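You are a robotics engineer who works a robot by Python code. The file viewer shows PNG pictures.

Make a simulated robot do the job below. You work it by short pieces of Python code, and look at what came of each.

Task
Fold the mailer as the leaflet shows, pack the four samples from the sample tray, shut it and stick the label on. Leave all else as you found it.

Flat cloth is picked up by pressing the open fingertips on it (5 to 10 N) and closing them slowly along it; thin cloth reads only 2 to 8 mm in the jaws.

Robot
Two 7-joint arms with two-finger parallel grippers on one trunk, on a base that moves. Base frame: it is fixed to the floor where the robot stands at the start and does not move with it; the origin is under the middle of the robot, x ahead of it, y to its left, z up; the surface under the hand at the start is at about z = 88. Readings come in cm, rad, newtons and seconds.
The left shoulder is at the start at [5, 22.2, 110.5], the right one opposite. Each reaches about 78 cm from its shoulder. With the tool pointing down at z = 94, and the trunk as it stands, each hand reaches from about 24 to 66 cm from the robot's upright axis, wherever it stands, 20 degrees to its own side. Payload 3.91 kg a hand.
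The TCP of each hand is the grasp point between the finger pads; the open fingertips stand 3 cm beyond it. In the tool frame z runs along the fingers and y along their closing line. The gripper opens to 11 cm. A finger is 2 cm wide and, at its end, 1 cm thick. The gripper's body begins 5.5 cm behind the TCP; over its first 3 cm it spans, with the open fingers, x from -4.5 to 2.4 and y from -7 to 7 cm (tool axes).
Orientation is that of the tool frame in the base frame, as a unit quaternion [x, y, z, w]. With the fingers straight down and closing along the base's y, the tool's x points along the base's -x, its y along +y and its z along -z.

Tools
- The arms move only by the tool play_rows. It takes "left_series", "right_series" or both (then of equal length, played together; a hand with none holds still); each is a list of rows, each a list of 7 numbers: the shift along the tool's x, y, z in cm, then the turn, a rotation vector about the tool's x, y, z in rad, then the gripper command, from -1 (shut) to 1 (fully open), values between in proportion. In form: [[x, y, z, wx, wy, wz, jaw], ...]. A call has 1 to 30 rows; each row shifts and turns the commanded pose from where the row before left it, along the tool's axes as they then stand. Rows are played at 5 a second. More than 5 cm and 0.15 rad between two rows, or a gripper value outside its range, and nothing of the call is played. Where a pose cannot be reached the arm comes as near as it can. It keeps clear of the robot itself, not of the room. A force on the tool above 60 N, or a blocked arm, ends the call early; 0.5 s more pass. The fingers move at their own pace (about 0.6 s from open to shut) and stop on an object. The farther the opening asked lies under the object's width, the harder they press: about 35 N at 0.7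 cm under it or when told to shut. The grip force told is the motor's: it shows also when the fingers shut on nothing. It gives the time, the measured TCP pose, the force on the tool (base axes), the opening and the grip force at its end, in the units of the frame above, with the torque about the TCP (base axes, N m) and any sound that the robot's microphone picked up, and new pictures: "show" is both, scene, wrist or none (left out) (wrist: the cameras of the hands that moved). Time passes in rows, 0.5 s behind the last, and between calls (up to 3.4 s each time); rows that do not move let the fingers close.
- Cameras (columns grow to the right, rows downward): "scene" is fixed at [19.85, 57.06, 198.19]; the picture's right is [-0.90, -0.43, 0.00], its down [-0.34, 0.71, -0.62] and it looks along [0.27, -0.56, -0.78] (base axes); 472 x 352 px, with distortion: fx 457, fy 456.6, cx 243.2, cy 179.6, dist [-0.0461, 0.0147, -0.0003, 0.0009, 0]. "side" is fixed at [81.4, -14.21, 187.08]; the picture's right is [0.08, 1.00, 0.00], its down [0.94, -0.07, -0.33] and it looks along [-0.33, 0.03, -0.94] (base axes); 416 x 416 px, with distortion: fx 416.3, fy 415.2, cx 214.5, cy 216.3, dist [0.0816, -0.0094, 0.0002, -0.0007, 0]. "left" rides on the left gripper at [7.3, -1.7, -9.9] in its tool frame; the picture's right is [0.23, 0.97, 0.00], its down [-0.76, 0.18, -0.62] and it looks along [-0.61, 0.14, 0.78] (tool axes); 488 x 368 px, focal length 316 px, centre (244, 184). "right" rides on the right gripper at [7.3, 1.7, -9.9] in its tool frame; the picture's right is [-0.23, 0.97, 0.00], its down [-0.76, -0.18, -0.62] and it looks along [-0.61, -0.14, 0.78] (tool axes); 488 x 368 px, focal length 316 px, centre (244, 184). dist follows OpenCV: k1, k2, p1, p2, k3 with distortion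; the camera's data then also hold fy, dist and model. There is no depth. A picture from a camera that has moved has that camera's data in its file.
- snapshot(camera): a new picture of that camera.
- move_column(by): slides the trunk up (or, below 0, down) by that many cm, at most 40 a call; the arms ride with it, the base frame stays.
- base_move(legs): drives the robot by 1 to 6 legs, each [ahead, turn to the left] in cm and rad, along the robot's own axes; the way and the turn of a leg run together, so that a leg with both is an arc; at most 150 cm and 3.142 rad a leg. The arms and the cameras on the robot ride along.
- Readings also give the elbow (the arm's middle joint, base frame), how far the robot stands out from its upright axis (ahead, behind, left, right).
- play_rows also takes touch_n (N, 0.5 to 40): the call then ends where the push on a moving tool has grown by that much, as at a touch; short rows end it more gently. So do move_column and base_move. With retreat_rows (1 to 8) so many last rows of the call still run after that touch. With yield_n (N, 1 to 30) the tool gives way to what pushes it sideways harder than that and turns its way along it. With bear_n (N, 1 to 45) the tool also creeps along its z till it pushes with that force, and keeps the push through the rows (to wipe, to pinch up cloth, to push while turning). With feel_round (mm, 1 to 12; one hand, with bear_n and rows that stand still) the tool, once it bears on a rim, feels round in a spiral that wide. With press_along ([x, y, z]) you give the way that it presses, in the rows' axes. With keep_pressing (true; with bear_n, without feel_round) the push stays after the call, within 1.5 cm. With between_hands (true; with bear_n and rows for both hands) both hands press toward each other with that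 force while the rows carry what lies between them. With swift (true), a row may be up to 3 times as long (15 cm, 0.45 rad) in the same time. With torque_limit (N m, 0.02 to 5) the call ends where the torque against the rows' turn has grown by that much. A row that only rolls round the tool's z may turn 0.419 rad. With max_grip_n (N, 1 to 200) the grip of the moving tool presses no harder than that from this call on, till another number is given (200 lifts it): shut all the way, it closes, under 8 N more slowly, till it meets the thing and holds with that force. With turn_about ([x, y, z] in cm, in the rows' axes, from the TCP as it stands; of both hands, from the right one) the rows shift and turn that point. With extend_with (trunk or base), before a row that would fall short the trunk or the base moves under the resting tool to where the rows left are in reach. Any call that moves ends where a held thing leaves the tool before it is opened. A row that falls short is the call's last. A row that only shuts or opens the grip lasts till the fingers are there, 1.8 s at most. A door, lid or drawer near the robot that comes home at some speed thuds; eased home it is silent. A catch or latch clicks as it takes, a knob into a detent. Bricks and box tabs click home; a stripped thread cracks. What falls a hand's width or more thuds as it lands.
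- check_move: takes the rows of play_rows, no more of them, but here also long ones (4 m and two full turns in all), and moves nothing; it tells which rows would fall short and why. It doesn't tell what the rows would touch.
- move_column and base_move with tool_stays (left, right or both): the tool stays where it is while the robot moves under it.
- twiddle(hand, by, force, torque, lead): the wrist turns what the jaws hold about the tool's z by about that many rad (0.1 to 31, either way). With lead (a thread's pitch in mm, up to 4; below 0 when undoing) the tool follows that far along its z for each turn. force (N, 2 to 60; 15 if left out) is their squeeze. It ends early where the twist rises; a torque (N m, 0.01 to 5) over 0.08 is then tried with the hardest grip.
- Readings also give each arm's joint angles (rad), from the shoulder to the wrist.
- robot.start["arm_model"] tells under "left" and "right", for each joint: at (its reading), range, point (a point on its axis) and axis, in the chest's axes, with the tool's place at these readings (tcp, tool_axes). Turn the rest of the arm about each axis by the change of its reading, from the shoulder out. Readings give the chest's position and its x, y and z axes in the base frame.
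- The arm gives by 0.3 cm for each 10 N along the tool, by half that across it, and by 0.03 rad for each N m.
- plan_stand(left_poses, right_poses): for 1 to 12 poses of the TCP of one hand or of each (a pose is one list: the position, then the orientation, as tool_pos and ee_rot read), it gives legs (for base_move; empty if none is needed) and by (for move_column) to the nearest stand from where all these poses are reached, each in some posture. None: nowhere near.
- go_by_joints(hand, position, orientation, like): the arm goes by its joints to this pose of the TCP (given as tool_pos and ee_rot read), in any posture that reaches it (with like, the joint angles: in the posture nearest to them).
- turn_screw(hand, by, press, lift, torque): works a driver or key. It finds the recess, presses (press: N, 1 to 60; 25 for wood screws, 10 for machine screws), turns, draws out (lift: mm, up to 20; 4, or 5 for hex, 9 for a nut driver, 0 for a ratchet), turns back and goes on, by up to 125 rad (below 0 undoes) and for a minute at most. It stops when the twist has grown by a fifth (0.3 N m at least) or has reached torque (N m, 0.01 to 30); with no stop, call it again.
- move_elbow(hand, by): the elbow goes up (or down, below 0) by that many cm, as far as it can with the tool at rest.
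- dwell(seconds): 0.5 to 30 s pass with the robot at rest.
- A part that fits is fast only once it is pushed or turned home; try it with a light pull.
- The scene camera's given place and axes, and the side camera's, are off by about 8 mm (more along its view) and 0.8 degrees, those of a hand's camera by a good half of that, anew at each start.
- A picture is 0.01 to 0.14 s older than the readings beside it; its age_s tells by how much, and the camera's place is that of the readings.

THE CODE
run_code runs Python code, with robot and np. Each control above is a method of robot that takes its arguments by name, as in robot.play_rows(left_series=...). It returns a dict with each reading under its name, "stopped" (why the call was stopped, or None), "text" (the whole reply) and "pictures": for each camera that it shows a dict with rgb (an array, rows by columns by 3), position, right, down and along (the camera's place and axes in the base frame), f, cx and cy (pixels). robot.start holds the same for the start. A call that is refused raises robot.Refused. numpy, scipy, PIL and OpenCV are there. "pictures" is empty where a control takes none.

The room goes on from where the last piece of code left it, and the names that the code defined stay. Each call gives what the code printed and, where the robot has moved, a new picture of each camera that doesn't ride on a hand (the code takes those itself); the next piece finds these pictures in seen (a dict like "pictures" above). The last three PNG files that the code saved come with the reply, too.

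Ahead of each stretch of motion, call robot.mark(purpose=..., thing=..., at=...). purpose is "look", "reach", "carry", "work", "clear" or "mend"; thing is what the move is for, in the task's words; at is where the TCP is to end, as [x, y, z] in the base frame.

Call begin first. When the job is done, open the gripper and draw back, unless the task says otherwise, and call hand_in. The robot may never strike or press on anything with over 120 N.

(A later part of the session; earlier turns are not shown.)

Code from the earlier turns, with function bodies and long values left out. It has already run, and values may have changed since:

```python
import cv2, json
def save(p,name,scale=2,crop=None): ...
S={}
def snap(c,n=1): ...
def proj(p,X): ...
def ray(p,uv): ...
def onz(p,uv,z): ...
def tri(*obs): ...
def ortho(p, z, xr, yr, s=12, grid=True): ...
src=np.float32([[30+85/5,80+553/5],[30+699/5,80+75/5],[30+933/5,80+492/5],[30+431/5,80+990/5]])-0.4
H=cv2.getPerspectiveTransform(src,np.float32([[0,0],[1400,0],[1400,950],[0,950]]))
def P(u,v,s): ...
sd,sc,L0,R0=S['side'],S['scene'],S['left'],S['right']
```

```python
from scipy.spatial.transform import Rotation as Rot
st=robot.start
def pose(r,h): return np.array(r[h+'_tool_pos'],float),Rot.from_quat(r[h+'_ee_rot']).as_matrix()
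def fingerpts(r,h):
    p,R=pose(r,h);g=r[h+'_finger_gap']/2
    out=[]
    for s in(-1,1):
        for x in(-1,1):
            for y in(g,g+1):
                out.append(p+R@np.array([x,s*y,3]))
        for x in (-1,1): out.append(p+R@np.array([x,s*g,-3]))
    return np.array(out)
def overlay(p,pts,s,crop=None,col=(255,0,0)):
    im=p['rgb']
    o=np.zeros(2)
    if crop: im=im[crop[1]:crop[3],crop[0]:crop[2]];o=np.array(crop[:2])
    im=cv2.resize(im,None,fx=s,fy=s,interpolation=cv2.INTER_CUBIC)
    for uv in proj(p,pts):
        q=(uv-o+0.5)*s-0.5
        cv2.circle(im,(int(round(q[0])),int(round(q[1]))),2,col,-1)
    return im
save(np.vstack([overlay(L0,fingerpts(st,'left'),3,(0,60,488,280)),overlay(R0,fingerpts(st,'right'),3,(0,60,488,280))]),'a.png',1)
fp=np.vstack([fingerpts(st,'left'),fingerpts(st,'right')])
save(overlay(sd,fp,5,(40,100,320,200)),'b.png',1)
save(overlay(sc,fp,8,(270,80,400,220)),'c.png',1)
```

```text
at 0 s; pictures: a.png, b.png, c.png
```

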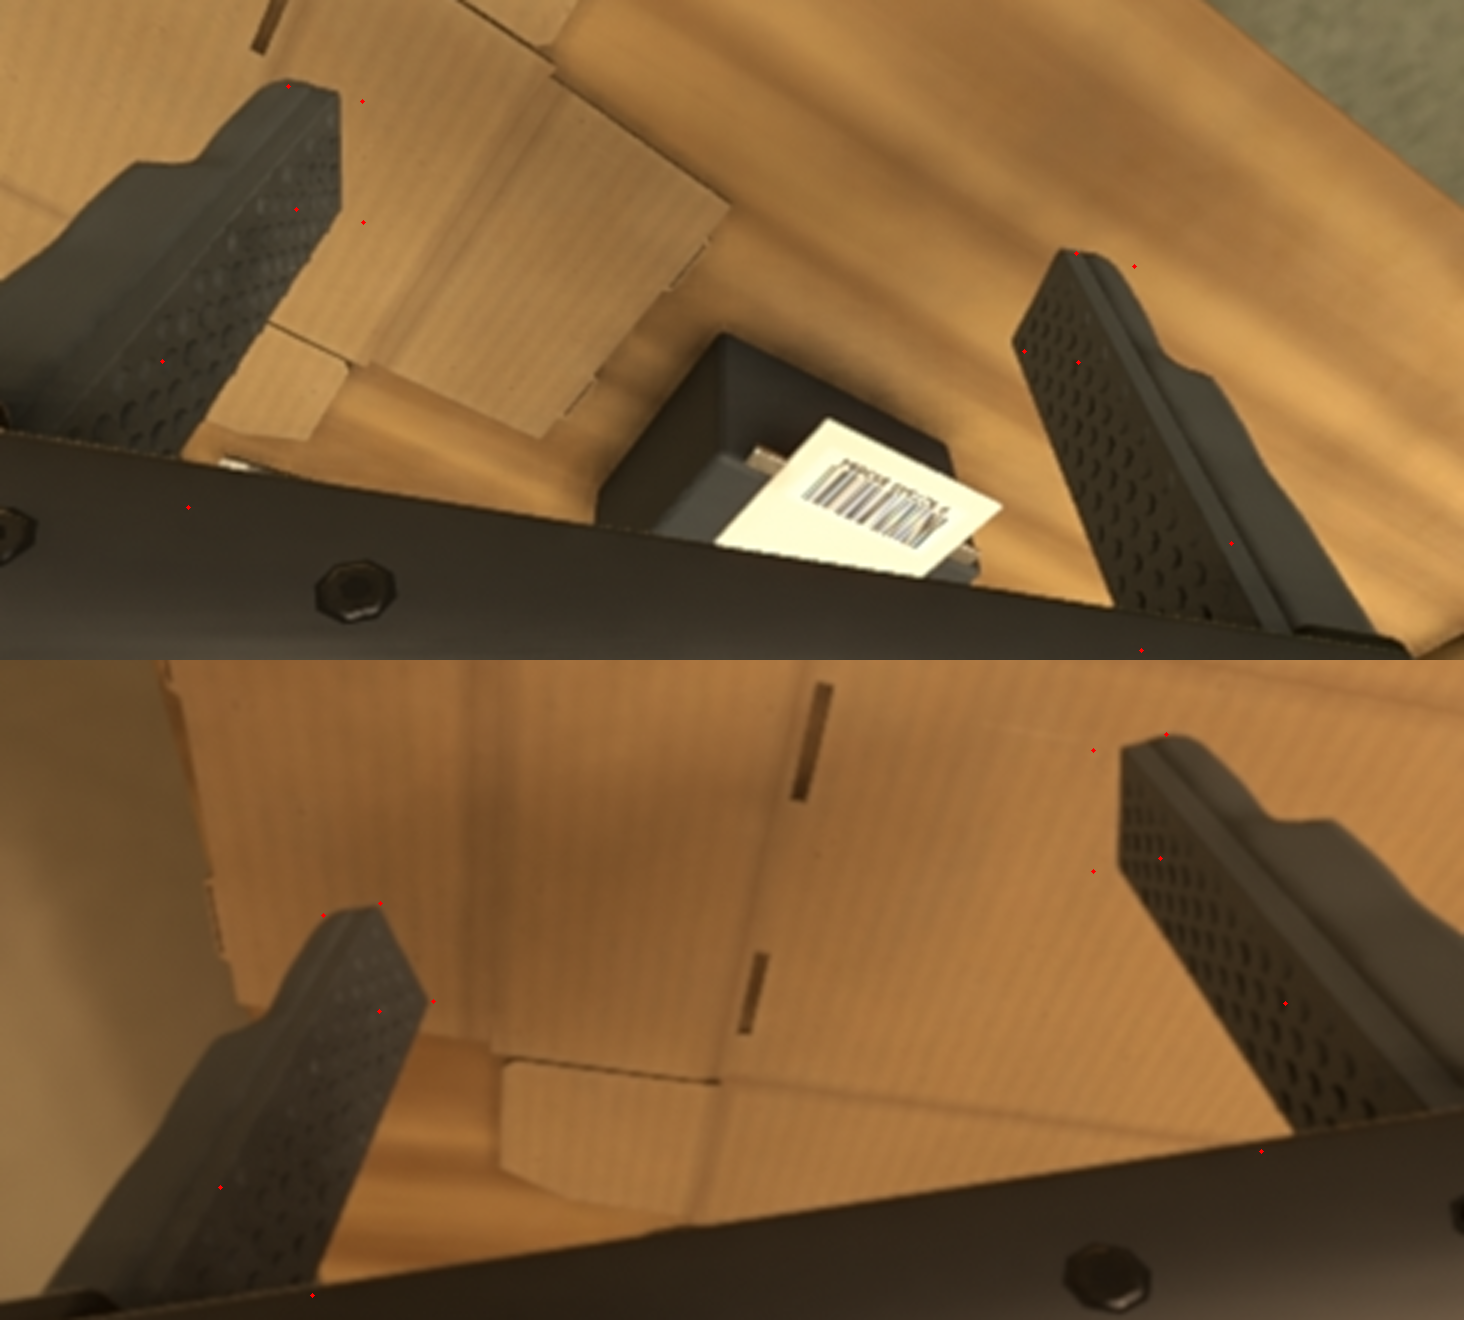

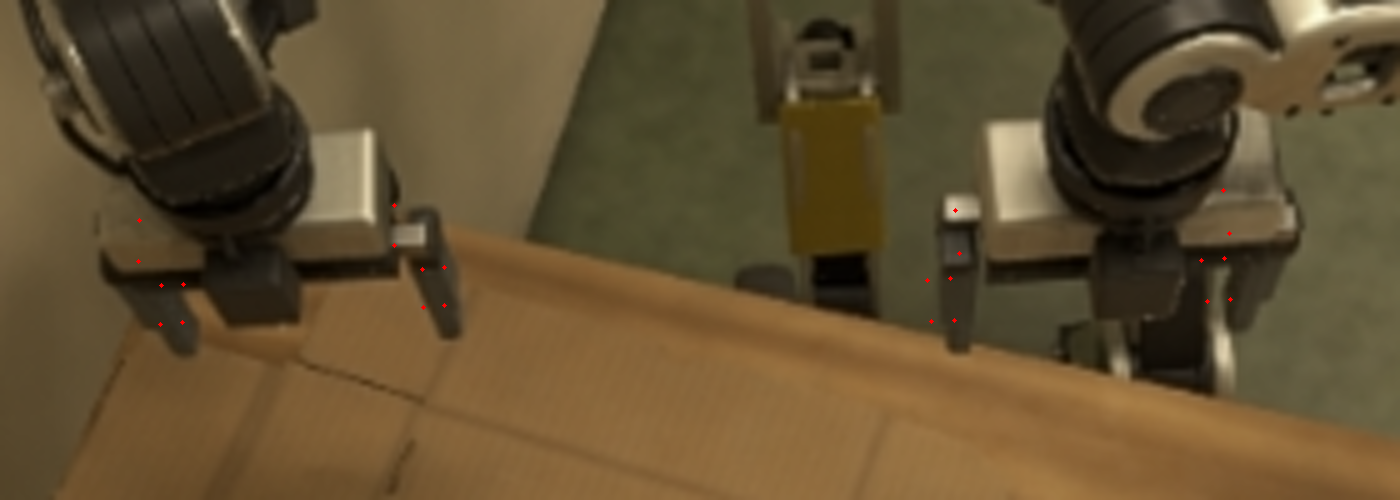

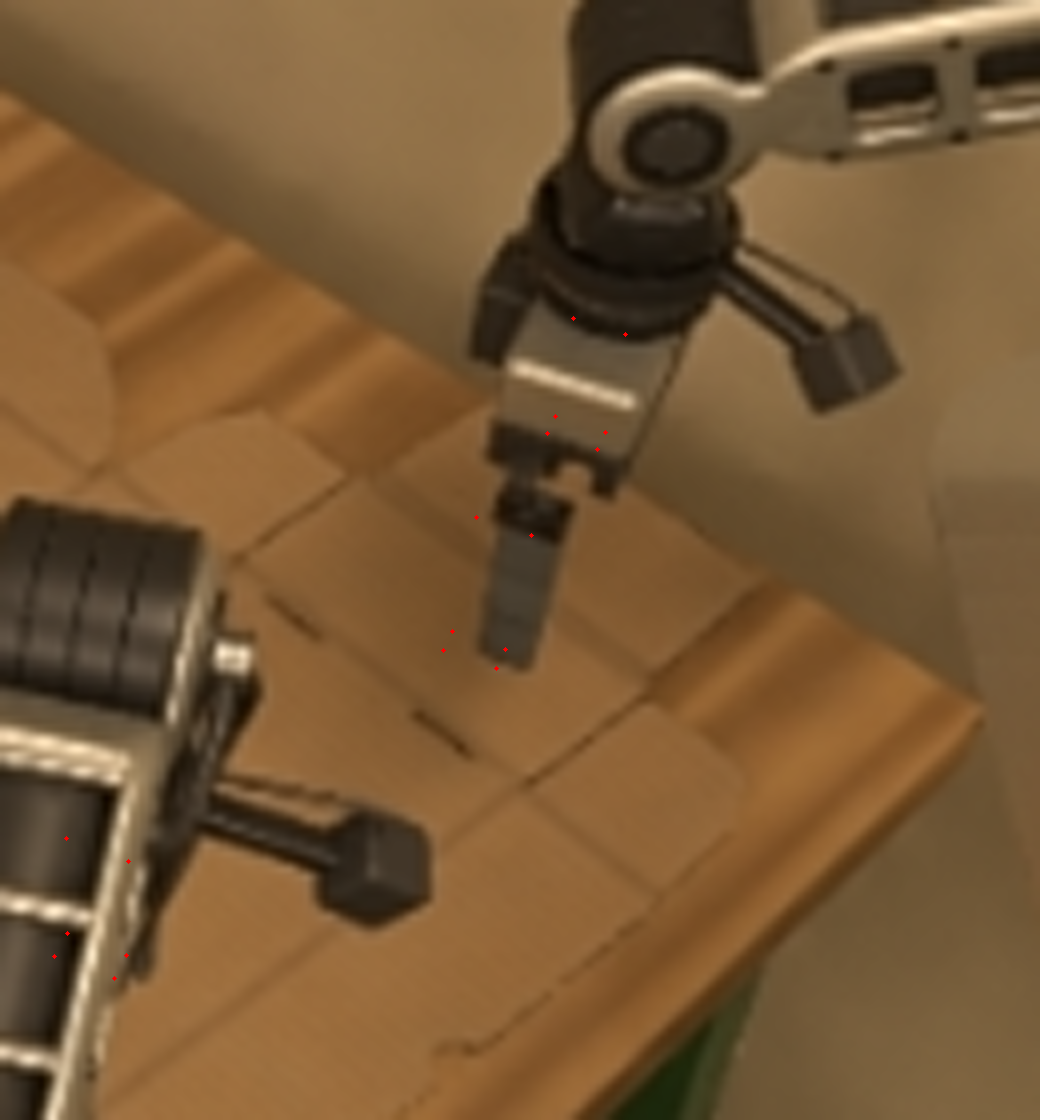

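```python
from scipy.optimize import least_squares
def adj(p,d):
    q=dict(p);M=np.stack([p['right'],p['down'],p['along']],1)
    q['position']=p['position']+M@d[:3]
    M2=M@Rot.from_rotvec(d[3:]).as_matrix()
    q['right'],q['down'],q['along']=M2.T
    return q
for c in S: S[c]['cam']=c
def PC(u,v,s,o): return P(u,v,s)+np.array(o)
def T(r,h,x): p,R=pose(r,h);return p+R@np.array(x,float)
known=[(L0,PC(340,92,3,(0,60)),T(st,'left',[1,-5.5,3]),1),(L0,PC(341,208,3,(0,60)),T(st,'left',[-1,-5.5,3]),1),
(L0,PC(1061,249,3,(0,60)),T(st,'left',[1,5.5,3]),1),(L0,PC(1014,343,3,(0,60)),T(st,'left',[-1,5.5,3]),1),
(R0,PC(380,245,3,(0,60)),T(st,'right',[1,-5.5,3]),1),(R0,PC(428,339,3,(0,60)),T(st,'right',[-1,-5.5,3]),1),
(R0,PC(1121,87,3,(0,60)),T(st,'right',[1,5.5,3]),1),(R0,PC(1118,202,3,(0,60)),T(st,'right',[-1,5.5,3]),1),
(sd,PC(185,355,5,(40,100)),T(st,'right',[-1,-5.95,3]),.7),(sd,PC(451,338,5,(40,100)),T(st,'right',[-1,5.95,3]),.7),
(sd,PC(959,351,5,(40,100)),T(st,'left',[-1,-5.95,3]),.7),(sd,PC(1243,332,5,(40,100)),T(st,'left',[-1,5.95,3]),.7),
(sc,PC(480,655,8,(270,80)),T(st,'right',[-1,6.2,3]),.7),(sc,PC(527,671,8,(270,80)),T(st,'right',[1,6.2,3]),.7)]
flat={'FR':[(sd,P(374,540,3)),(R0,P(551,70,2)),(sc,PC(525,786,8,(270,80)))],
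'sRF':[(sd,P(361,580,3)),(R0,P(541,175,2)),(sc,PC(443,734,8,(270,80)))],
'sRB':[(sd,P(322,664,3)),(R0,P(502,342,2)),(sc,PC(292,617,8,(270,80)))],
'BR':[(sd,P(299,702,3)),(R0,P(481,402,2)),(sc,PC(236,562,8,(270,80)))],
'FL':[(sd,P(630,618,3)),(L0,P(225,66,2))],
'sLF':[(sd,P(608,656,3)),(L0,P(184,127,2))],
'LiF':[(sd,P(797,682,3)),(L0,P(486,258,2))],
'LiB':[(sd,P(751,841,3)),(L0,P(361,411,2)),(sc,P(627,648,3))],
'RiB':[(sd,P(135,640,3)),(R0,P(160,350,2))],
'RiF':[(R0,P(98,11,2)),(sc,PC(765,578,8,(270,80)))],
'earBR':[(sd,P(192,738,3)),(R0,P(334,459,2)),(sc,PC(262,408,8,(270,80)))],
'earBL':[(sd,P(631,882,3)),(L0,P(206,413,2)),(sc,P(650,568,3))],
}
free={'lFL':[(sd,P(965,707,3)),(L0,P(668,457,2)),(sc,P(600,785,3))],'lFR':[(sd,P(866,686,3)),(L0,P(553,399,2)),(sc,P(665,727,3))],
'lBR':[(sd,P(838,828,3)),(sc,P(578,649,3))],'lBL':[(sd,P(942,852,3)),(sc,P(513,703,3))],
'leafTR':[(sd,P(524,1119,3)),(sc,P(509,285,3))],'leafBR':[(sd,P(584,908,3)),(sc,P(650,537,3))],'leafBL':[(sd,P(1137,977,3)),(sc,P(349,833,3))]}
CN=['scene','side','left','right']
def BA(known,flat,free,zprior=(88.2,1.0)):
    fn=list(flat);rn=list(free)
    x0=np.concatenate([np.zeros(24),[zprior[0]]]+[tri(*flat[k])[0][:2] for k in fn]+[tri(*free[k])[0] for k in rn])
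    def res(x):
        D={c:x[6*i:6*i+6] for i,c in enumerate(CN)};out=[]
        for c in CN:
            s=1 if c in('scene','side') else .55
            out+=list(D[c][:3]/(np.array([.6,.6,1.0])*s))+list(D[c][3:]/(0.011*s))
        out.append((x[24]-zprior[0])/zprior[1])
        for p,uv,X,sg in known: out+=list((proj(adj(p,D[p['cam']]),X)-uv)/sg)
        for i,k in enumerate(fn):
            X=np.r_[x[25+2*i:27+2*i],x[24]]
            for p,uv in flat[k]: out+=list((proj(adj(p,D[p['cam']]),X)-uv)/.7)
        o=25+2*len(fn)
        for i,k in enumerate(rn):
            for p,uv in free[k]: out+=list((proj(adj(p,D[p['cam']]),x[o+3*i:o+3*i+3])-uv)/.7)
        return np.array(out)
    s=least_squares(res,x0,loss='soft_l1');x=s.x
    cov=np.linalg.inv(s.jac.T@s.jac)
    D={c:x[6*i:6*i+6] for i,c in enumerate(CN)}
    pts={k:np.r_[x[25+2*i:27+2*i],x[24]] for i,k in enumerate(fn)}
    o=25+2*len(fn);pts.update({k:x[o+3*i:o+3*i+3] for i,k in enumerate(rn)})
    print('z',x[24],np.sqrt(cov[24,24]),'rms',np.sqrt(np.mean(s.fun**2)),'max',np.abs(s.fun).max())
    return D,pts,s.fun
CAL,pts,fun=BA(known,flat,free)
for c in CN: print(c,CAL[c][:3],np.degrees(CAL[c][3:]))
for k in pts: print(k,pts[k])
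print(fun[25:].round(1))
def cal(p): return adj(p,CAL[p['cam']])
```

```text
z 88.21343781454043 0.1459246035094995 rms 0.5832409831121224 max 1.983397558059636
scene [ 0.03 -0.35  0.1 ] [-0.08 -0.51 -0.19]
side [-0.16 -0.44  0.51] [ 0.6  -0.42  0.13]
left [0.28 0.11 0.11] [-0.02 -0.05 -0.2 ]
right [-0.19 -0.06  0.53] [-0.04  0.05  0.09]
FR [ 33.4  -34.91  88.21]
sRF [ 37.01 -35.92  88.21]
sRB [ 44.41 -39.08  88.21]
BR [ 47.73 -40.89  88.21]
FL [ 42.53 -13.3   88.21]
sLF [ 45.73 -15.27  88.21]
LiF [49.2   0.18 88.21]
LiB [62.   -5.21 88.21]
RiB [ 41.16 -54.6   88.21]
RiF [ 28.24 -49.05  88.21]
earBR [ 49.93 -49.53  88.21]
earBL [ 64.53 -15.02  88.21]
lFL [54.66 11.45 95.31]
lFR [52.23  4.32 95.27]
lBR [63.06  0.63 95.51]
lBL [65.38  7.97 95.36]
leafTR [ 81.02 -21.38 114.44]
leafBR [ 66.33 -18.66  88.2 ]
leafBL [74.54 22.54 88.38]
[-0.  -0.7  0.7  1.5  0.4 -0.8 -1.2  0.9 -0.5 -1.2  1.9  1.4 -0.3 -1.9 -0.2  2.   1.4  0.2 -0.4  0.   1.   0.  -1.5 -0.5 -0.1 -0.8  1.  -0.4 -0.7  0.   0.2
 -0.1 -0.1 -0.3 -0.  -0.4  0.   0.2  0.3  0.2  0.4 -0.3 -0.1  0.4  0.8  0.3  0.5  0.5 -0.2 -0.2 -0.   0.   0.   0.6  0.  -0.2  0.7  0.3 -0.2 -0.1  0.5 -0.2
 -0.2  0.  -0.4 -0.8 -0.3  0.2 -1.3  1.  -0.7  0.5  0.2 -0.4 -0.1 -0.  -1.1  0.7 -0.3 -0.4  0.2  0.1  0.   0.1 -0.9 -0.5  0.2  0.1 -0.6  0.1 -0.   0.9  0.5
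 -0.2  0.3 -1.4  0.3 -0.1 -0.2  0.   0.1  0.2 -0.1 -0.1 -0.1  0.   0.1  0.1  0.3 -0.  -0.  -0.  -0.1  0.  -0.  -0.  -0.   0.   0.   0.   0.1 -0. ]
at 0 s; pictures: none, as the robot has not moved
```

```python
YAW=np.radians(-22.75)
def Rz(a): return Rot.from_rotvec([0,0,a]).as_matrix()
RW=Rz(YAW); OW=(pts['FL']+pts['BR'])/2; OW[2]=88.0
print(OW)
def W(a,b=None,z=None):
    v=np.array(a,float) if b is None else np.array([a,b,z],float)
    return OW+v@RW.T
def iW(X): return (np.asarray(X,float)-OW)@RW
def orthoW(p,z,ar,br,s=16,step=5):
    A=np.arange(ar[1],ar[0],-1/s);B=np.arange(br[1],br[0],-1/s)
    X=W(np.stack([*np.meshgrid(A,B,indexing='ij'),np.full((len(A),len(B)),z)],-1))
    uv=proj(p,X).astype(np.float32)
    im=cv2.remap(p['rgb'],uv[...,0],uv[...,1],cv2.INTER_CUBIC)
    for a in range(int(np.ceil(ar[0]/step))*step,int(ar[1]),step):
        r=int(round((ar[1]-a)*s));cv2.putText(im,str(a),(2,r+4),0,0.45,(0,0,255),1)
        for b in range(int(np.ceil(br[0]/step))*step,int(br[1]),step):
            c=int(round((br[1]-b)*s));cv2.circle(im,(c,r),1,(0,0,255),-1)
    for b in range(int(np.ceil(br[0]/step))*step,int(br[1]),step):
        c=int(round((br[1]-b)*s));cv2.putText(im,str(b),(c-10,14),0,0.45,(0,0,255),1)
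    return im
def enh(im,g=2.0):
    f=im.astype(float);m=cv2.GaussianBlur(f,(0,0),25)
    return np.clip(m+(f-m)*g,0,255).astype(np.uint8)
save(enh(orthoW(cal(sd),.2,(-25,45),(-35,45),16)),'a.png',1)
save(enh(orthoW(cal(sc),.2,(-25,50),(-35,45),16)),'b.png',1)
save(np.hstack([enh(orthoW(cal(L0),.2,(-15,18),(5,32),25)),enh(orthoW(cal(R0),.2,(-15,18),(-32,-5),25))]),'c.png',1)
for k in pts: print(k,iW(pts[k]))
for n,uv in dict(tFR=(1177,510),tBR=(736,228),tray=(80,845),tray2=(245,1055)).items(): print(n,iW(onz(cal(sc),P(*uv,3),88)))
for n,uv in dict(w1=(1030,795),w2=(1148,888)).items(): print(n,iW(onz(cal(sc),P(*uv,3),0)))
for n,uv in dict(w1=(438,442),w2=(540,150)).items(): print(n,iW(onz(cal(sd),P(*uv,3),0)))
print('robot',iW([0,0,88]),'elbow',iW(st['right_elbow']))
# wall corner line
for v in (20,120,240):
    r_=ray(cal(sc),P(786 if v<200 else 782,v,3)); 
    print([iW(cal(sc)['position']+r_*t) for t in (170,180,190)])
```

```text
[ 45.13 -27.1   88.  ]
FR [ -7.79 -11.74   0.21]
sRF [ -4.07 -11.27   0.21]
sRB [  3.97 -11.33   0.21]
BR [  7.73 -11.72   0.21]
FL [-7.73 11.72  0.21]
sLF [-4.01 11.14  0.21]
LiF [-6.79 26.73  0.21]
LiB [ 7.1  26.71  0.21]
RiB [  6.98 -26.9    0.21]
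RiF [ -7.08 -26.78   0.21]
earBR [ 13.1  -18.83   0.21]
earBL [13.22 18.64  0.21]
lFL [-6.11 39.24  7.31]
lFR [-5.6  31.72  7.27]
lBR [ 5.81 32.5   7.51]
lBL [ 5.12 40.17  7.36]
leafTR [30.89 19.15 26.44]
leafBR [16.29 15.98  0.2 ]
leafBL [ 7.93 57.14  0.38]
tFR [-17.47 -27.73  -0.  ]
tBR [ 47.86 -23.81   0.  ]
tray [22.96 75.87  0.  ]
tray2 [-3.13 73.89  0.  ]
w1 [ -8.11 -37.35 -88.  ]
w2 [-30.91 -38.76 -88.  ]
w1 [-60.08 -41.62 -88.  ]
w2 [-122.15  -45.59  -88.  ]
robot [-52.1    7.54   0.  ] elbow [-26.84 -31.76  40.43]
[array([ 50.11, -33.63,  23.87]), array([ 56.33, -39.58,  18.79]), array([ 62.55, -45.53,  13.7 ])]
[array([ 45.52, -29.7 ,  14.39]), array([ 51.47, -35.42,   8.74]), array([ 57.41, -41.15,   3.1 ])]
[array([ 39.49, -23.86,   3.14]), array([ 45.09, -29.24,  -3.17]), array([ 50.68, -34.62,  -9.47])]
at 0 s; pictures: a.png, b.png, c.png
```

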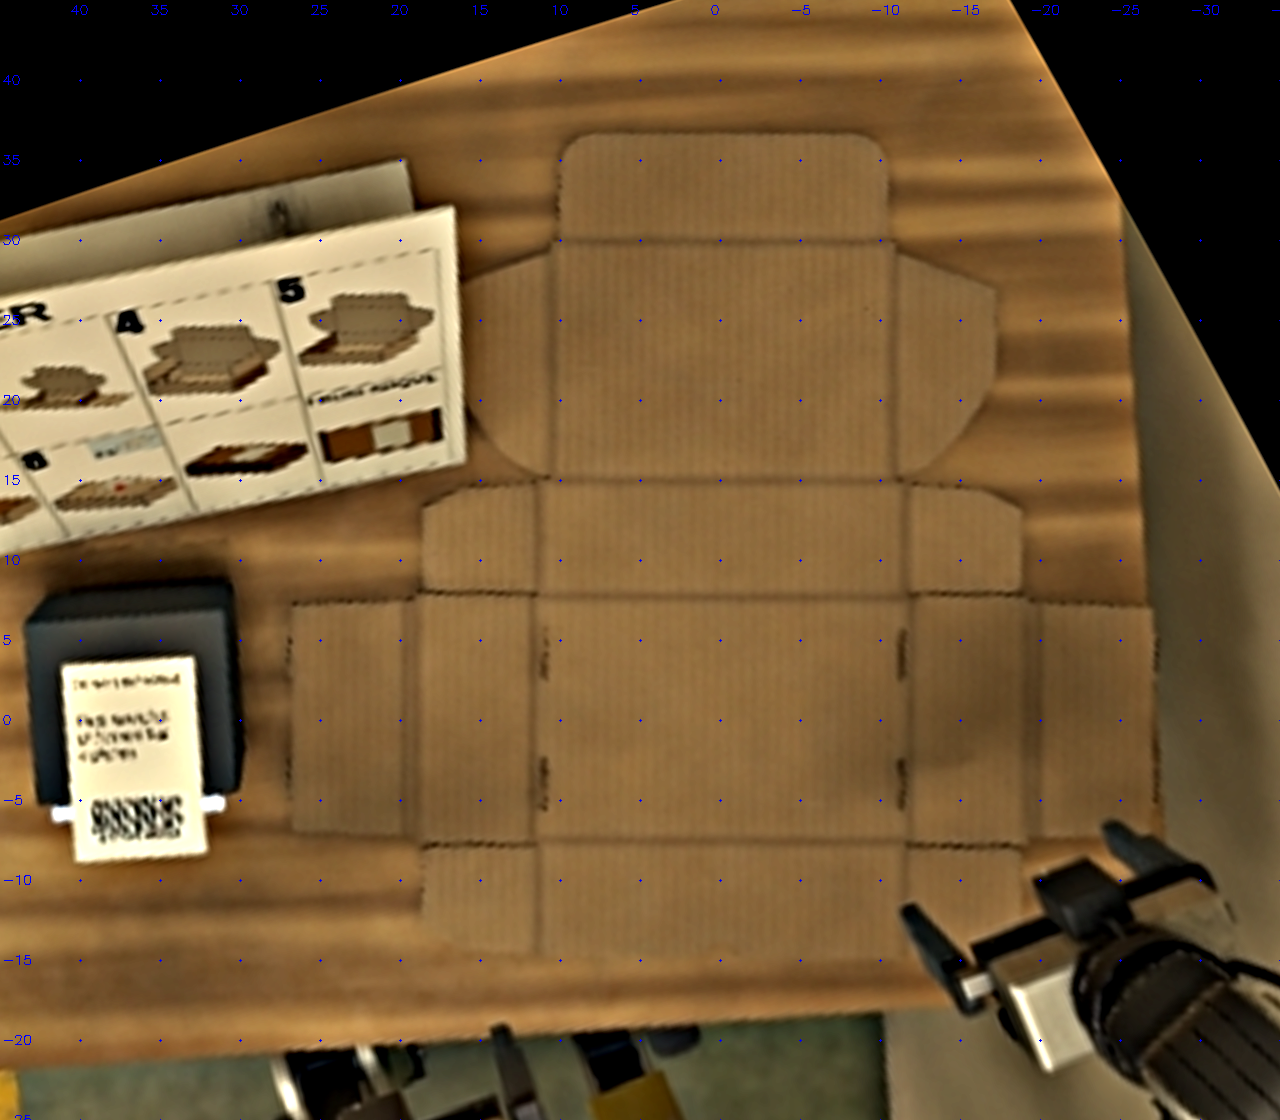

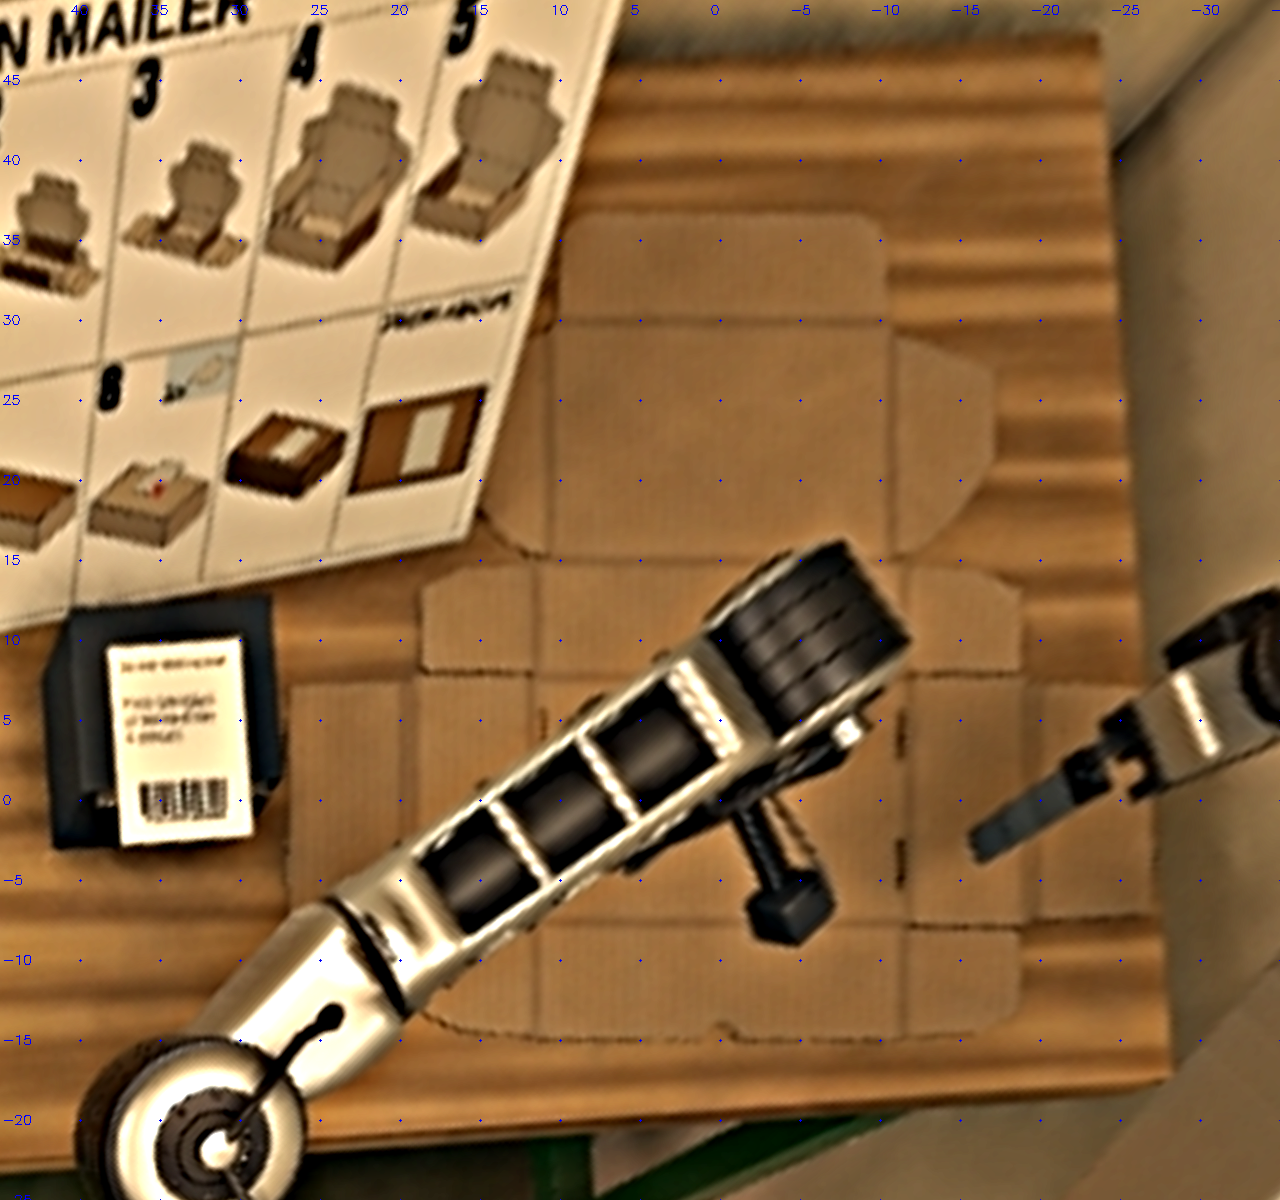

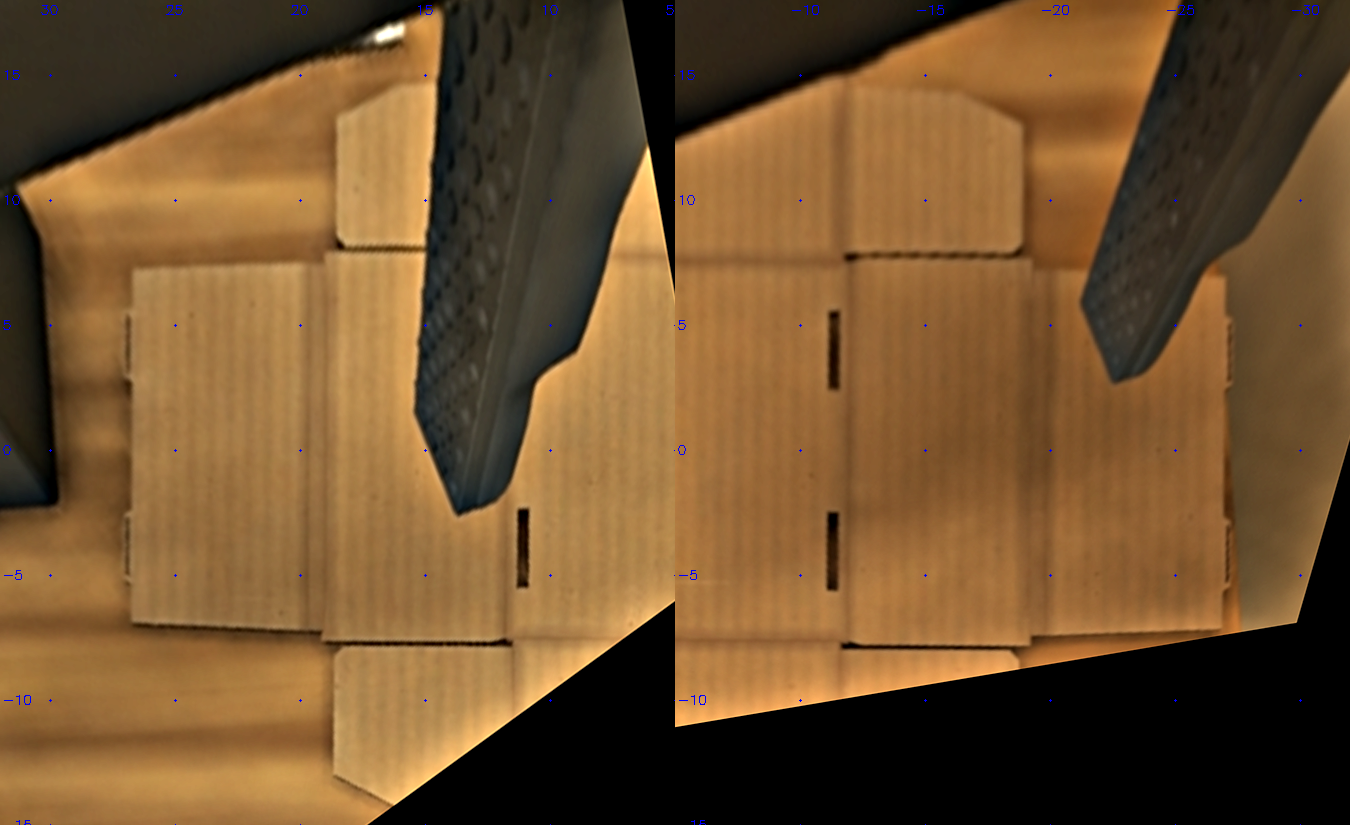

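```python
AM=robot.start['arm_model']
def chest_of(r): return np.array(r['chest position'],float),np.array(r['chest axes'],float).T
def fk(h,q,chest):
    m=AM[h];R=np.eye(3);t=np.zeros(3);P_=[];A_=[]
    for i in range(7):
        p=R@np.array(m['point'][i])+t;a=R@np.array(m['axis'][i]);a/=np.linalg.norm(a)
        P_.append(p);A_.append(a)
        Ri=Rot.from_rotvec(a*(q[i]-m['at'][i])).as_matrix()
        R=Ri@R;t=Ri@(t-p)+p
    tcp=R@np.array(m['tcp'])+t;Rt=R@np.array(m['tool_axes']).T
    c,C=chest
    return c+C@tcp,C@Rt,np.array(P_)@C.T+c,np.array(A_)@C.T
def ik(h,pos,R,q0,chest,it=60):
    q=np.array(q0,float);rg=np.array(AM[h]['range'])
    for _ in range(it):
        p,Rt,Pj,Aj=fk(h,q,chest)
        e=np.r_[(pos-p)/30,Rot.from_matrix(R@Rt.T).as_rotvec()]
        if np.linalg.norm(e)<2e-4: break
        J=np.vstack([np.cross(Aj,p-Pj).T/30,Aj.T])
        free_=np.ones(7)
        for k in range(3):
            Jf=J*free_
            dq=Jf.T@np.linalg.solve(Jf@Jf.T+1e-3*np.eye(6),e)
            bad=((q<=rg[:,0]+.031)&(dq<0))|((q>=rg[:,1]-.031)&(dq>0))
            if not bad.any(): break
            free_[bad]=0
        n=np.abs(dq).max()
        if n>.3: dq*=.3/n
        q=np.clip(q+dq,rg[:,0]+.03,rg[:,1]-.03)
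    return q,np.linalg.norm(e)
def wallgap(X):
    w=iW(X);return (w[...,1]-(-36.8+0.061*w[...,0]))
def Rtool(zdir,ydir=None,xdir=None):
    z=np.array(zdir,float);z/=np.linalg.norm(z)
    if ydir is not None:
        y=np.array(ydir,float);y-=z*(y@z);y/=np.linalg.norm(y);x=np.cross(y,z)
    else:
        x=np.array(xdir,float);x-=z*(x@z);x/=np.linalg.norm(x);y=np.cross(z,x)
    return RW@np.stack([x,y,z],1)
def mkchest(xy,head,z): return np.array([xy[0],xy[1],z]),Rz(head)
def margin(h,q): rg=np.array(AM[h]['range']);return np.minimum(q-rg[:,0],rg[:,1]-q).min()
def sols(h,pos,R,chest,n=40,seed=0):
    rs=np.random.RandomState(seed);rg=np.array(AM[h]['range']);out=[]
    for _ in range(n):
        q,e=ik(h,pos,R,rs.uniform(rg[:,0],rg[:,1]),chest,80)
        if e<2e-3: out.append(q)
    return out
for h in('left','right'):
    p,R,Pj,_=fk(h,st[h+'_joint angles'],chest_of(st));print(h,p,Pj[3],wallgap(Pj))
Rd=Rtool([0,0,-1],[0,1,0])
for zc in (110.6,122):
  ch=mkchest((0,0),np.radians(-27),zc)
  for tgt in ([-22,-8,6],[-8,-28,4],[10,-20,4]):
    print('z',zc,tgt)
    ss=sols('right',W(tgt),Rd,ch,25)
    for q in sorted(ss,key=lambda q:q[1]):
        _,_,Pj,_=fk('right',q,ch)
        if margin('right',q)>.1: print('  ',q,'elb',iW(Pj[3]).round(0),'gap %.0f m %.2f'%(wallgap(Pj[3]),margin('right',q)))
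```

```text
left [ 40.14  -2.06 108.82] [ 32.97  24.89 120.36] [64.08 70.17 74.24 81.95 75.29 58.83 58.82]
right [ 34.44 -37.19 102.28] [  7.88 -45.84 128.54] [34.23 28.14 21.52  6.76 11.48 23.73 23.72]
z 110.6 [-22, -8, 6]
   [ 2.4   0.54 -2.35  2.29 -1.15  0.95 -1.88] elb [-31. -30.  41.] gap 8 m 0.21
   [ 1.31  0.74 -1.2   2.29 -1.59  1.85 -1.7 ] elb [-28. -35.  17.] gap 3 m 0.16
z 110.6 [-8, -28, 4]
   [ 1.12  0.96 -0.93  1.64  1.33 -1.85  0.5 ] elb [-33. -40.  16.] gap -1 m 0.16
   [ 1.22  0.99 -1.08  1.64 -1.75  1.78 -2.63] elb [-34. -40.  17.] gap -1 m 0.23
   [ 1.92  1.   -2.04  1.64 -1.39  1.39 -2.63] elb [-34. -40.  28.] gap -1 m 0.37
   [ 1.73  1.03 -1.77  1.64 -1.5   1.5  -2.61] elb [-34. -41.  25.] gap -2 m 0.39
   [-0.96  2.26  0.71  1.64  1.94 -1.2   0.46] elb [-33. -38.  33.] gap 1 m 0.19
   [-0.86  2.37  0.51  1.64  2.09 -1.08  0.4 ] elb [-33. -36.  36.] gap 2 m 0.20
z 110.6 [10, -20, 4]
z 122 [-22, -8, 6]
   [ 0.8   0.7  -1.1   2.24 -2.07  1.85 -1.89] elb [-32. -34.  18.] gap 5 m 0.16
   [ 0.81  0.7  -1.11  2.24  1.07 -1.84  1.26] elb [-32. -34.  18.] gap 5 m 0.16
   [ 0.96  0.75 -1.28  2.24 -2.    1.73 -1.82] elb [-31. -35.  21.] gap 3 m 0.27
z 122 [-8, -28, 4]
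   [ 0.61  0.7  -0.46  1.57 -2.28  1.86 -2.85] elb [-35. -35.  16.] gap 4 m 0.14
   [ 0.62  0.7  -0.47  1.57  0.87 -1.86  0.29] elb [-35. -35.  16.] gap 4 m 0.15
   [ 1.69  0.94 -2.12  1.57 -1.49  1.12 -2.62] elb [-32. -39.  35.] gap -1 m 0.38
   [ 0.94  0.94 -1.03  1.57  1.21 -1.57  0.46] elb [-35. -39.  24.] gap -0 m 0.43
   [ 0.99  0.96 -1.11  1.57  1.25 -1.54  0.47] elb [-34. -39.  24.] gap -0 m 0.46
z 122 [10, -20, 4]
at 0 s; pictures: none, as the robot has not moved
```

```python
def standW(a,b,hd,z): return mkchest(W(a,b,0)[:2],YAW+np.radians(hd),z)
def tipR(tip,R,off=(0,0,3)): return W(tip)-R@np.array(off,float)
def pit(d,yaw=0):  # tool down, pitched so that it points ahead by d degrees, y along b
    return RW@Rz(np.radians(yaw))@Rot.from_rotvec([0,-np.radians(d),0]).as_matrix()@np.diag([-1.,1,-1])
def ik_opt(h,pos,R,q0,ch,n=25,wg=11):
    q,e=ik(h,pos,R,q0,ch,80);rg=np.array(AM[h]['range'])
    def cost(q):
        m=np.minimum(q-rg[:,0],rg[:,1]-q);_,_,Pj,_=fk(h,q,ch)
        return np.sum(np.exp(-m/.25))+np.exp(-(wallgap(Pj[3])-wg)/3)*.3
    for _ in range(n):
        p,Rt,Pj,Aj=fk(h,q,ch);J=np.vstack([np.cross(Aj,p-Pj).T/30,Aj.T]);nv=np.linalg.svd(J)[2][-1]
        c=[cost(q+s*.06*nv) for s in(-1,0,1)];k=np.argmin(c)-1
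        if k==0: break
        q,e=ik(h,pos,R,q+k*.06*nv,ch,20)
    return q,e
RP=[('fw0',(-20.5,-4,-1.5),pit(35)),('fw1',(-12,-4,5),pit(35)),('dust',(9,-12,0),pit(0)),('lid',(-7.5,-10,16),Rtool([.7,.7,0],xdir=[0,0,-1])),
('earF',(-24,-13,3),pit(10)),('earB',(-6,-13,3),pit(0)),('flap0',(-21,-20,-1.5),pit(35)),('flap1',(-15,-8,12),pit(20)),('roll',(-15,-7,1),pit(0)),('holdR',(-14,0,0),pit(10))]
LP=[('hold0',(1.5,9.5,0),pit(15)),('hold1',(-13.5,13.5,0),pit(15)),('earF',(-24,21,3),pit(10)),('flap0',(-22,28,-1.5),pit(35)),('roll',(-15,15,1),pit(0)),('holdL',(-14,4,0),pit(10))]
for sw in [(-50,19,-12,120),(-52,19,-8,122),(-48,19,-12,122)]:
    ch=standW(*sw);print(sw)
    for h,PP,q in(('right',RP,[1.0,0.9,-1.1,1.9,1.2,-1.55,0.9]),('left',LP,st['left_joint angles'])):
        for n,tip,R in PP:
            q,e=ik_opt(h,tipR(tip,R),R,q,ch);Pj=fk(h,q,ch)[2]
            print('  ',h,n,q,'e %.3f m %.2f gap %.0f'%(e,margin(h,q),wallgap(Pj[3])),iW(Pj[3]).round(0))
```

```text
(-50, 19, -12, 120)
   right fw0 [-0.13  0.69 -0.54  2.48  0.14 -1.44  0.67] e 0.001 m 0.03 gap 19 [-55. -21.   8.]
   right fw1 [ 0.46  0.7  -0.72  2.34  0.47 -1.62  0.8 ] e 0.000 m 0.18 gap 15 [-42. -24.  11.]
   right dust [ 1.39 -0.04 -1.22  0.06  1.19 -1.41 -0.11] e 0.058 m 0.03 gap 31 [-20.  -7.  27.]
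   right lid [ 1.06  0.42  0.02  0.06  1.83 -1.77 -1.97] e 0.583 m 0.03 gap 18 [-28. -21.  20.]
   right earF [ 1.32  0.22 -1.32  0.06  1.45 -1.68 -0.39] e 0.958 m 0.03 gap 24 [-23. -14.  25.]
   right earB [ 1.41  0.03 -1.31  0.06  1.31 -1.63 -0.18] e 0.378 m 0.03 gap 29 [-21.  -9.  28.]
   right flap0 [ 0.95  0.63 -0.64  0.06  1.69 -1.29 -1.28] e 0.920 m 0.03 gap 14 [-33. -24.  19.]
   right flap1 [ 1.61 -0.02 -1.39  0.06  1.45 -1.74 -0.13] e 0.879 m 0.03 gap 31 [-20.  -7.  34.]
   right roll [ 1.32 -0.08 -1.38  0.06  1.35 -1.68 -0.06] e 0.639 m 0.03 gap 33 [-21.  -5.  25.]
   right holdR [ 1.29 -0.29 -1.36  0.06  1.24 -1.53  0.16] e 0.710 m 0.03 gap 39 [-21.   1.  25.]
   left hold0 [ 1.44  0.17 -1.75  1.34 -1.92  1.31 -1.68] e 0.000 m 0.58 gap 74 [-11.  37.  28.]
   left hold1 [ 1.54  0.27 -1.91  1.98 -2.    1.37 -1.12] e 0.000 m 0.53 gap 77 [-11.  40.  30.]
   left earF [ 1.63  0.38 -1.96  2.45 -1.95  1.41 -0.81] e 0.000 m 0.07 gap 80 [-11.  43.  33.]
   left flap0 [ 1.6   0.03 -2.54  2.48 -2.52  1.63 -0.2 ] e 0.076 m 0.03 gap 71 [-11.  33.  31.]
   left roll [ 1.52  0.37 -1.83  1.93 -1.71  1.33 -1.35] e 0.000 m 0.58 gap 80 [-11.  43.  30.]
   left holdL [ 1.47 -0.01 -1.81  1.61 -1.85  1.39 -1.26] e 0.000 m 0.39 gap 69 [-12.  31.  29.]
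(-52, 19, -8, 122)
   right fw0 [-0.21  0.66 -0.46  2.42  0.11 -1.37  0.65] e 0.000 m 0.09 gap 20 [-56. -21.  10.]
   right fw1 [ 0.34  0.7  -0.62  2.29  0.41 -1.56  0.75] e 0.000 m 0.22 gap 16 [-43. -23.  12.]
   right dust [ 1.36  0.03 -1.15  0.06  1.13 -1.38 -0.11] e 0.084 m 0.03 gap 31 [-21.  -7.  28.]
   right lid [ 0.99  0.47  0.09  0.06  1.82 -1.75 -2.02] e 0.549 m 0.03 gap 18 [-29. -20.  21.]
   right earF [ 1.26  0.28 -1.26  0.06  1.41 -1.62 -0.4 ] e 0.932 m 0.03 gap 24 [-23. -14.  26.]
   right earB [ 1.37  0.1  -1.28  0.06  1.29 -1.58 -0.18] e 0.357 m 0.03 gap 29 [-21.  -9.  29.]
   right flap0 [ 0.85  0.66 -0.5   0.06  1.66 -1.22 -1.32] e 0.885 m 0.03 gap 15 [-33. -24.  20.]
   right flap1 [ 1.55  0.05 -1.34  0.06  1.4  -1.68 -0.13] e 0.868 m 0.03 gap 31 [-21.  -7.  34.]
   right roll [ 1.28 -0.01 -1.33  0.06  1.32 -1.62 -0.06] e 0.613 m 0.03 gap 33 [-21.  -5.  26.]
   right holdR [ 1.25 -0.21 -1.3   0.06  1.19 -1.47  0.15] e 0.683 m 0.03 gap 39 [-22.   1.  25.]
   left hold0 [ 1.39  0.03 -1.75  1.11 -1.91  1.25 -1.83] e 0.000 m 0.43 gap 73 [-15.  35.  28.]
   left hold1 [ 1.44  0.22 -1.87  1.84 -2.05  1.37 -1.27] e 0.000 m 0.62 gap 78 [-14.  41.  30.]
   left earF [ 1.57  0.37 -1.96  2.33 -2.    1.39 -0.96] e 0.000 m 0.18 gap 83 [-15.  45.  33.]
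   left flap0 [ 1.44  0.35 -2.39  2.46 -2.74  1.68 -0.62] e 0.000 m 0.05 gap 83 [-15.  45.  29.]
   left roll [ 1.47  0.29 -1.82  1.78 -1.73  1.32 -1.48] e 0.000 m 0.69 gap 81 [-14.  43.  30.]
   left holdL [ 1.38 -0.08 -1.78  1.45 -1.91  1.38 -1.4 ] e 0.000 m 0.32 gap 70 [-16.  32.  28.]
(-48, 19, -12, 122)
   right fw0 [-0.26  0.71 -0.53  2.48  0.06 -1.34  0.67] e 0.000 m 0.03 gap 19 [-56. -21.  11.]
   right fw1 [ 0.29  0.68 -0.65  2.38  0.37 -1.59  0.74] e 0.000 m 0.14 gap 17 [-43. -23.  12.]
   right dust [ 1.35  0.07 -1.44  0.27  1.4  -1.39 -0.01] e 0.000 m 0.23 gap 28 [-19. -10.  28.]
   right lid [-0.05  0.54  0.18  1.89  1.93 -1.01 -1.19] e 0.000 m 0.62 gap 21 [-50. -19.   9.]
   right earF [-0.02  0.97 -0.21  2.44  0.9  -1.74  0.6 ] e 0.000 m 0.07 gap 12 [-51. -28.  17.]
   right earB [ 1.4   0.79 -1.63  1.6   1.45 -1.4   0.61] e 0.000 m 0.61 gap 11 [-30. -28.  30.]
   right flap0 [ 0.76  1.6  -1.55  2.3   0.31 -0.6   1.16] e 0.000 m 0.22 gap 7 [-53. -33.  33.]
   right flap1 [ 0.73  0.9  -0.68  2.38  1.03 -1.82  0.88] e 0.000 m 0.14 gap 10 [-39. -29.  20.]
   right roll [ 0.9   0.83 -1.15  2.01  1.13 -1.66  0.86] e 0.000 m 0.35 gap 11 [-35. -28.  21.]
   right holdR [ 1.41  0.69 -1.85  2.1   1.09 -1.26  1.31] e 0.000 m 0.41 gap 13 [-28. -26.  30.]
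   left hold0 [ 1.41  0.18 -1.78  1.4  -1.96  1.29 -1.61] e 0.000 m 0.58 gap 74 [-9. 37. 29.]
   left hold1 [ 1.46  0.25 -1.92  2.   -2.07  1.4  -1.06] e 0.000 m 0.51 gap 76 [-9. 39. 30.]
   left earF [ 1.57  0.31 -2.01  2.46 -2.04  1.43 -0.71] e 0.000 m 0.06 gap 78 [-9. 41. 33.]
   left flap0 [ 1.43  0.07 -2.54  2.48 -2.62  1.77 -0.22] e 0.042 m 0.03 gap 72 [-10.  34.  28.]
   left roll [ 1.47  0.36 -1.86  1.97 -1.78  1.32 -1.28] e 0.000 m 0.55 gap 80 [-9. 42. 31.]
   left holdL [ 1.42 -0.03 -1.83  1.63 -1.91  1.39 -1.2 ] e 0.000 m 0.37 gap 68 [-10.  31.  29.]
at 0 s; pictures: none, as the robot has not moved
```

```python
from scipy.interpolate import CubicSpline,PchipInterpolator
from scipy.spatial.transform import RotationSpline,Slerp
LAST=robot.start; CMD={}; JAW={'left':1.,'right':1.}
def sync(r=None,hands=('left','right')):
    for h in hands: CMD[h]=pose(r or LAST,h)
sync()
def jaw_of(g): return float(np.clip(g/5.5-1,-1,1))
def rep(r,hands=('left','right')):
    global LAST; LAST=r
    print('t %.1f'%r['time_s'],'stopped:',r['stopped'],[ (k,r[k]) for k in r if 'sound' in k or 'heard' in k])
    for h in hands:
        p,R=pose(r,h)
        print(' ',h,'tip',iW(p+3*R[:,2]),'z',R[:,2]@RW,'y',R[:,1]@RW,'F',np.array(r[h+'_contact_force'])@RW,'T',np.array(r[h+'_ft_torque'])@RW,'gap',r[h+'_finger_gap'],'grip',r[h+'_gripper_force'])
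        print('     q',np.array(r[h+'_joint angles']),'elbow',iW(r[h+'_elbow']).round(1),'wallgap %.1f'%wallgap(r[h+'_elbow']))
    x,y,hd=r['robot x, y, heading'];print('  stand',iW([x,y,88])[:2],'%.1f'%np.degrees(hd-YAW),'chest z',r['chest position'][2])
    return r
robot.mark(purpose='reach',thing='mailer blank (stand square to it, clear of the wall)',at=list(W(2,-9.5,15)))
r=rep(robot.move_column(by=9),());sync()
x,y,hd=r['robot x, y, heading'];tg=W(-48,21,0)[:2]-np.array([x,y])
r=robot.base_move(legs=[[0,float(np.arctan2(tg[1],tg[0])-hd)],[float(np.linalg.norm(tg)),0]]);rep(r);sync()
print(r['text'])
def snap(c,n=1):
    ps=[robot.snapshot(camera=c)['pictures'][c] for _ in range(n)]
    p=dict(ps[-1]); p['rgb']=np.mean([q['rgb'].astype(float) for q in ps],0).round().astype(np.uint8);p['cam']=c
    return p
L1=snap('left',3);R1=snap('right',3)
save(L1,'a.png',2);save(R1,'b.png',2)
```

```text
t 1.6 stopped: None []
  stand [-52.07   7.6 ] 23.0 chest z 119.56
t 5.6 stopped: None []
  left tip [-34.99  58.94  26.62] z [ 0.  0. -1.] y [-0.96  0.28  0.  ] F [-0.65  1.03 -0.6 ] T [ 0.   -0.01  0.03] gap 10.99 grip 0.0
     q [ 1.89  0.15 -1.4   1.47 -1.27  1.81 -1.76] elbow [-62.6  59.8  41.1] wallgap 100.4
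  right tip [-2.71 43.47 20.16] z [ 0.  0. -1.] y [-0.96  0.28 -0.  ] F [-0.13  0.05  0.1 ] T [-0.   -0.02 -0.01] gap 11.01 grip 0.0
     q [-0.05  2.22  0.02  2.01  2.16 -1.28  0.38] elbow [-2.  15.3 49.5] wallgap 52.2
  stand [-48.47  20.76] 73.6 chest z 119.49
time_s: 5.6
left_tool_pos: [35.65, 40.79, 117.62]
left_ee_rot: [-0.429, 0.903, 0.0, 0.0]
left_contact_force: [-0.2, 1.2, -0.6]
left_ft_torque: [0.0, -0.01, 0.03]
left_finger_gap: 10.99
left_gripper_force: 0.0
left_joint angles: [1.89, 0.155, -1.4, 1.468, -1.271, 1.813, -1.765]
left_elbow: [10.54, 52.25, 129.13]
right_tool_pos: [59.43, 14.04, 111.16]
right_ee_rot: [-0.43, 0.903, 0.0, 0.001]
right_contact_force: [-0.1, 0.1, 0.1]
right_ft_torque: [-0.01, -0.02, -0.01]
right_finger_gap: 11.01
right_gripper_force: 0.0
right_joint angles: [-0.052, 2.218, 0.023, 2.011, 2.157, -1.279, 0.377]
right_elbow: [49.18, -12.23, 137.52]
trunk travel left (down, up): [-43.7, 4.5]
robot x, y, heading: [8.46, 10.79, 0.887]
stands out: [44.8, 29.3, 30.9, 53.1]
chest position: [8.76, 10.87, 119.49]
chest axes: [[0.6304, 0.7763, -0.0004], [-0.7763, 0.6304, 0.0], [0.0003, 0.0003, 1.0]]
at 6 s; pictures: scene, side, a.png, b.png
```

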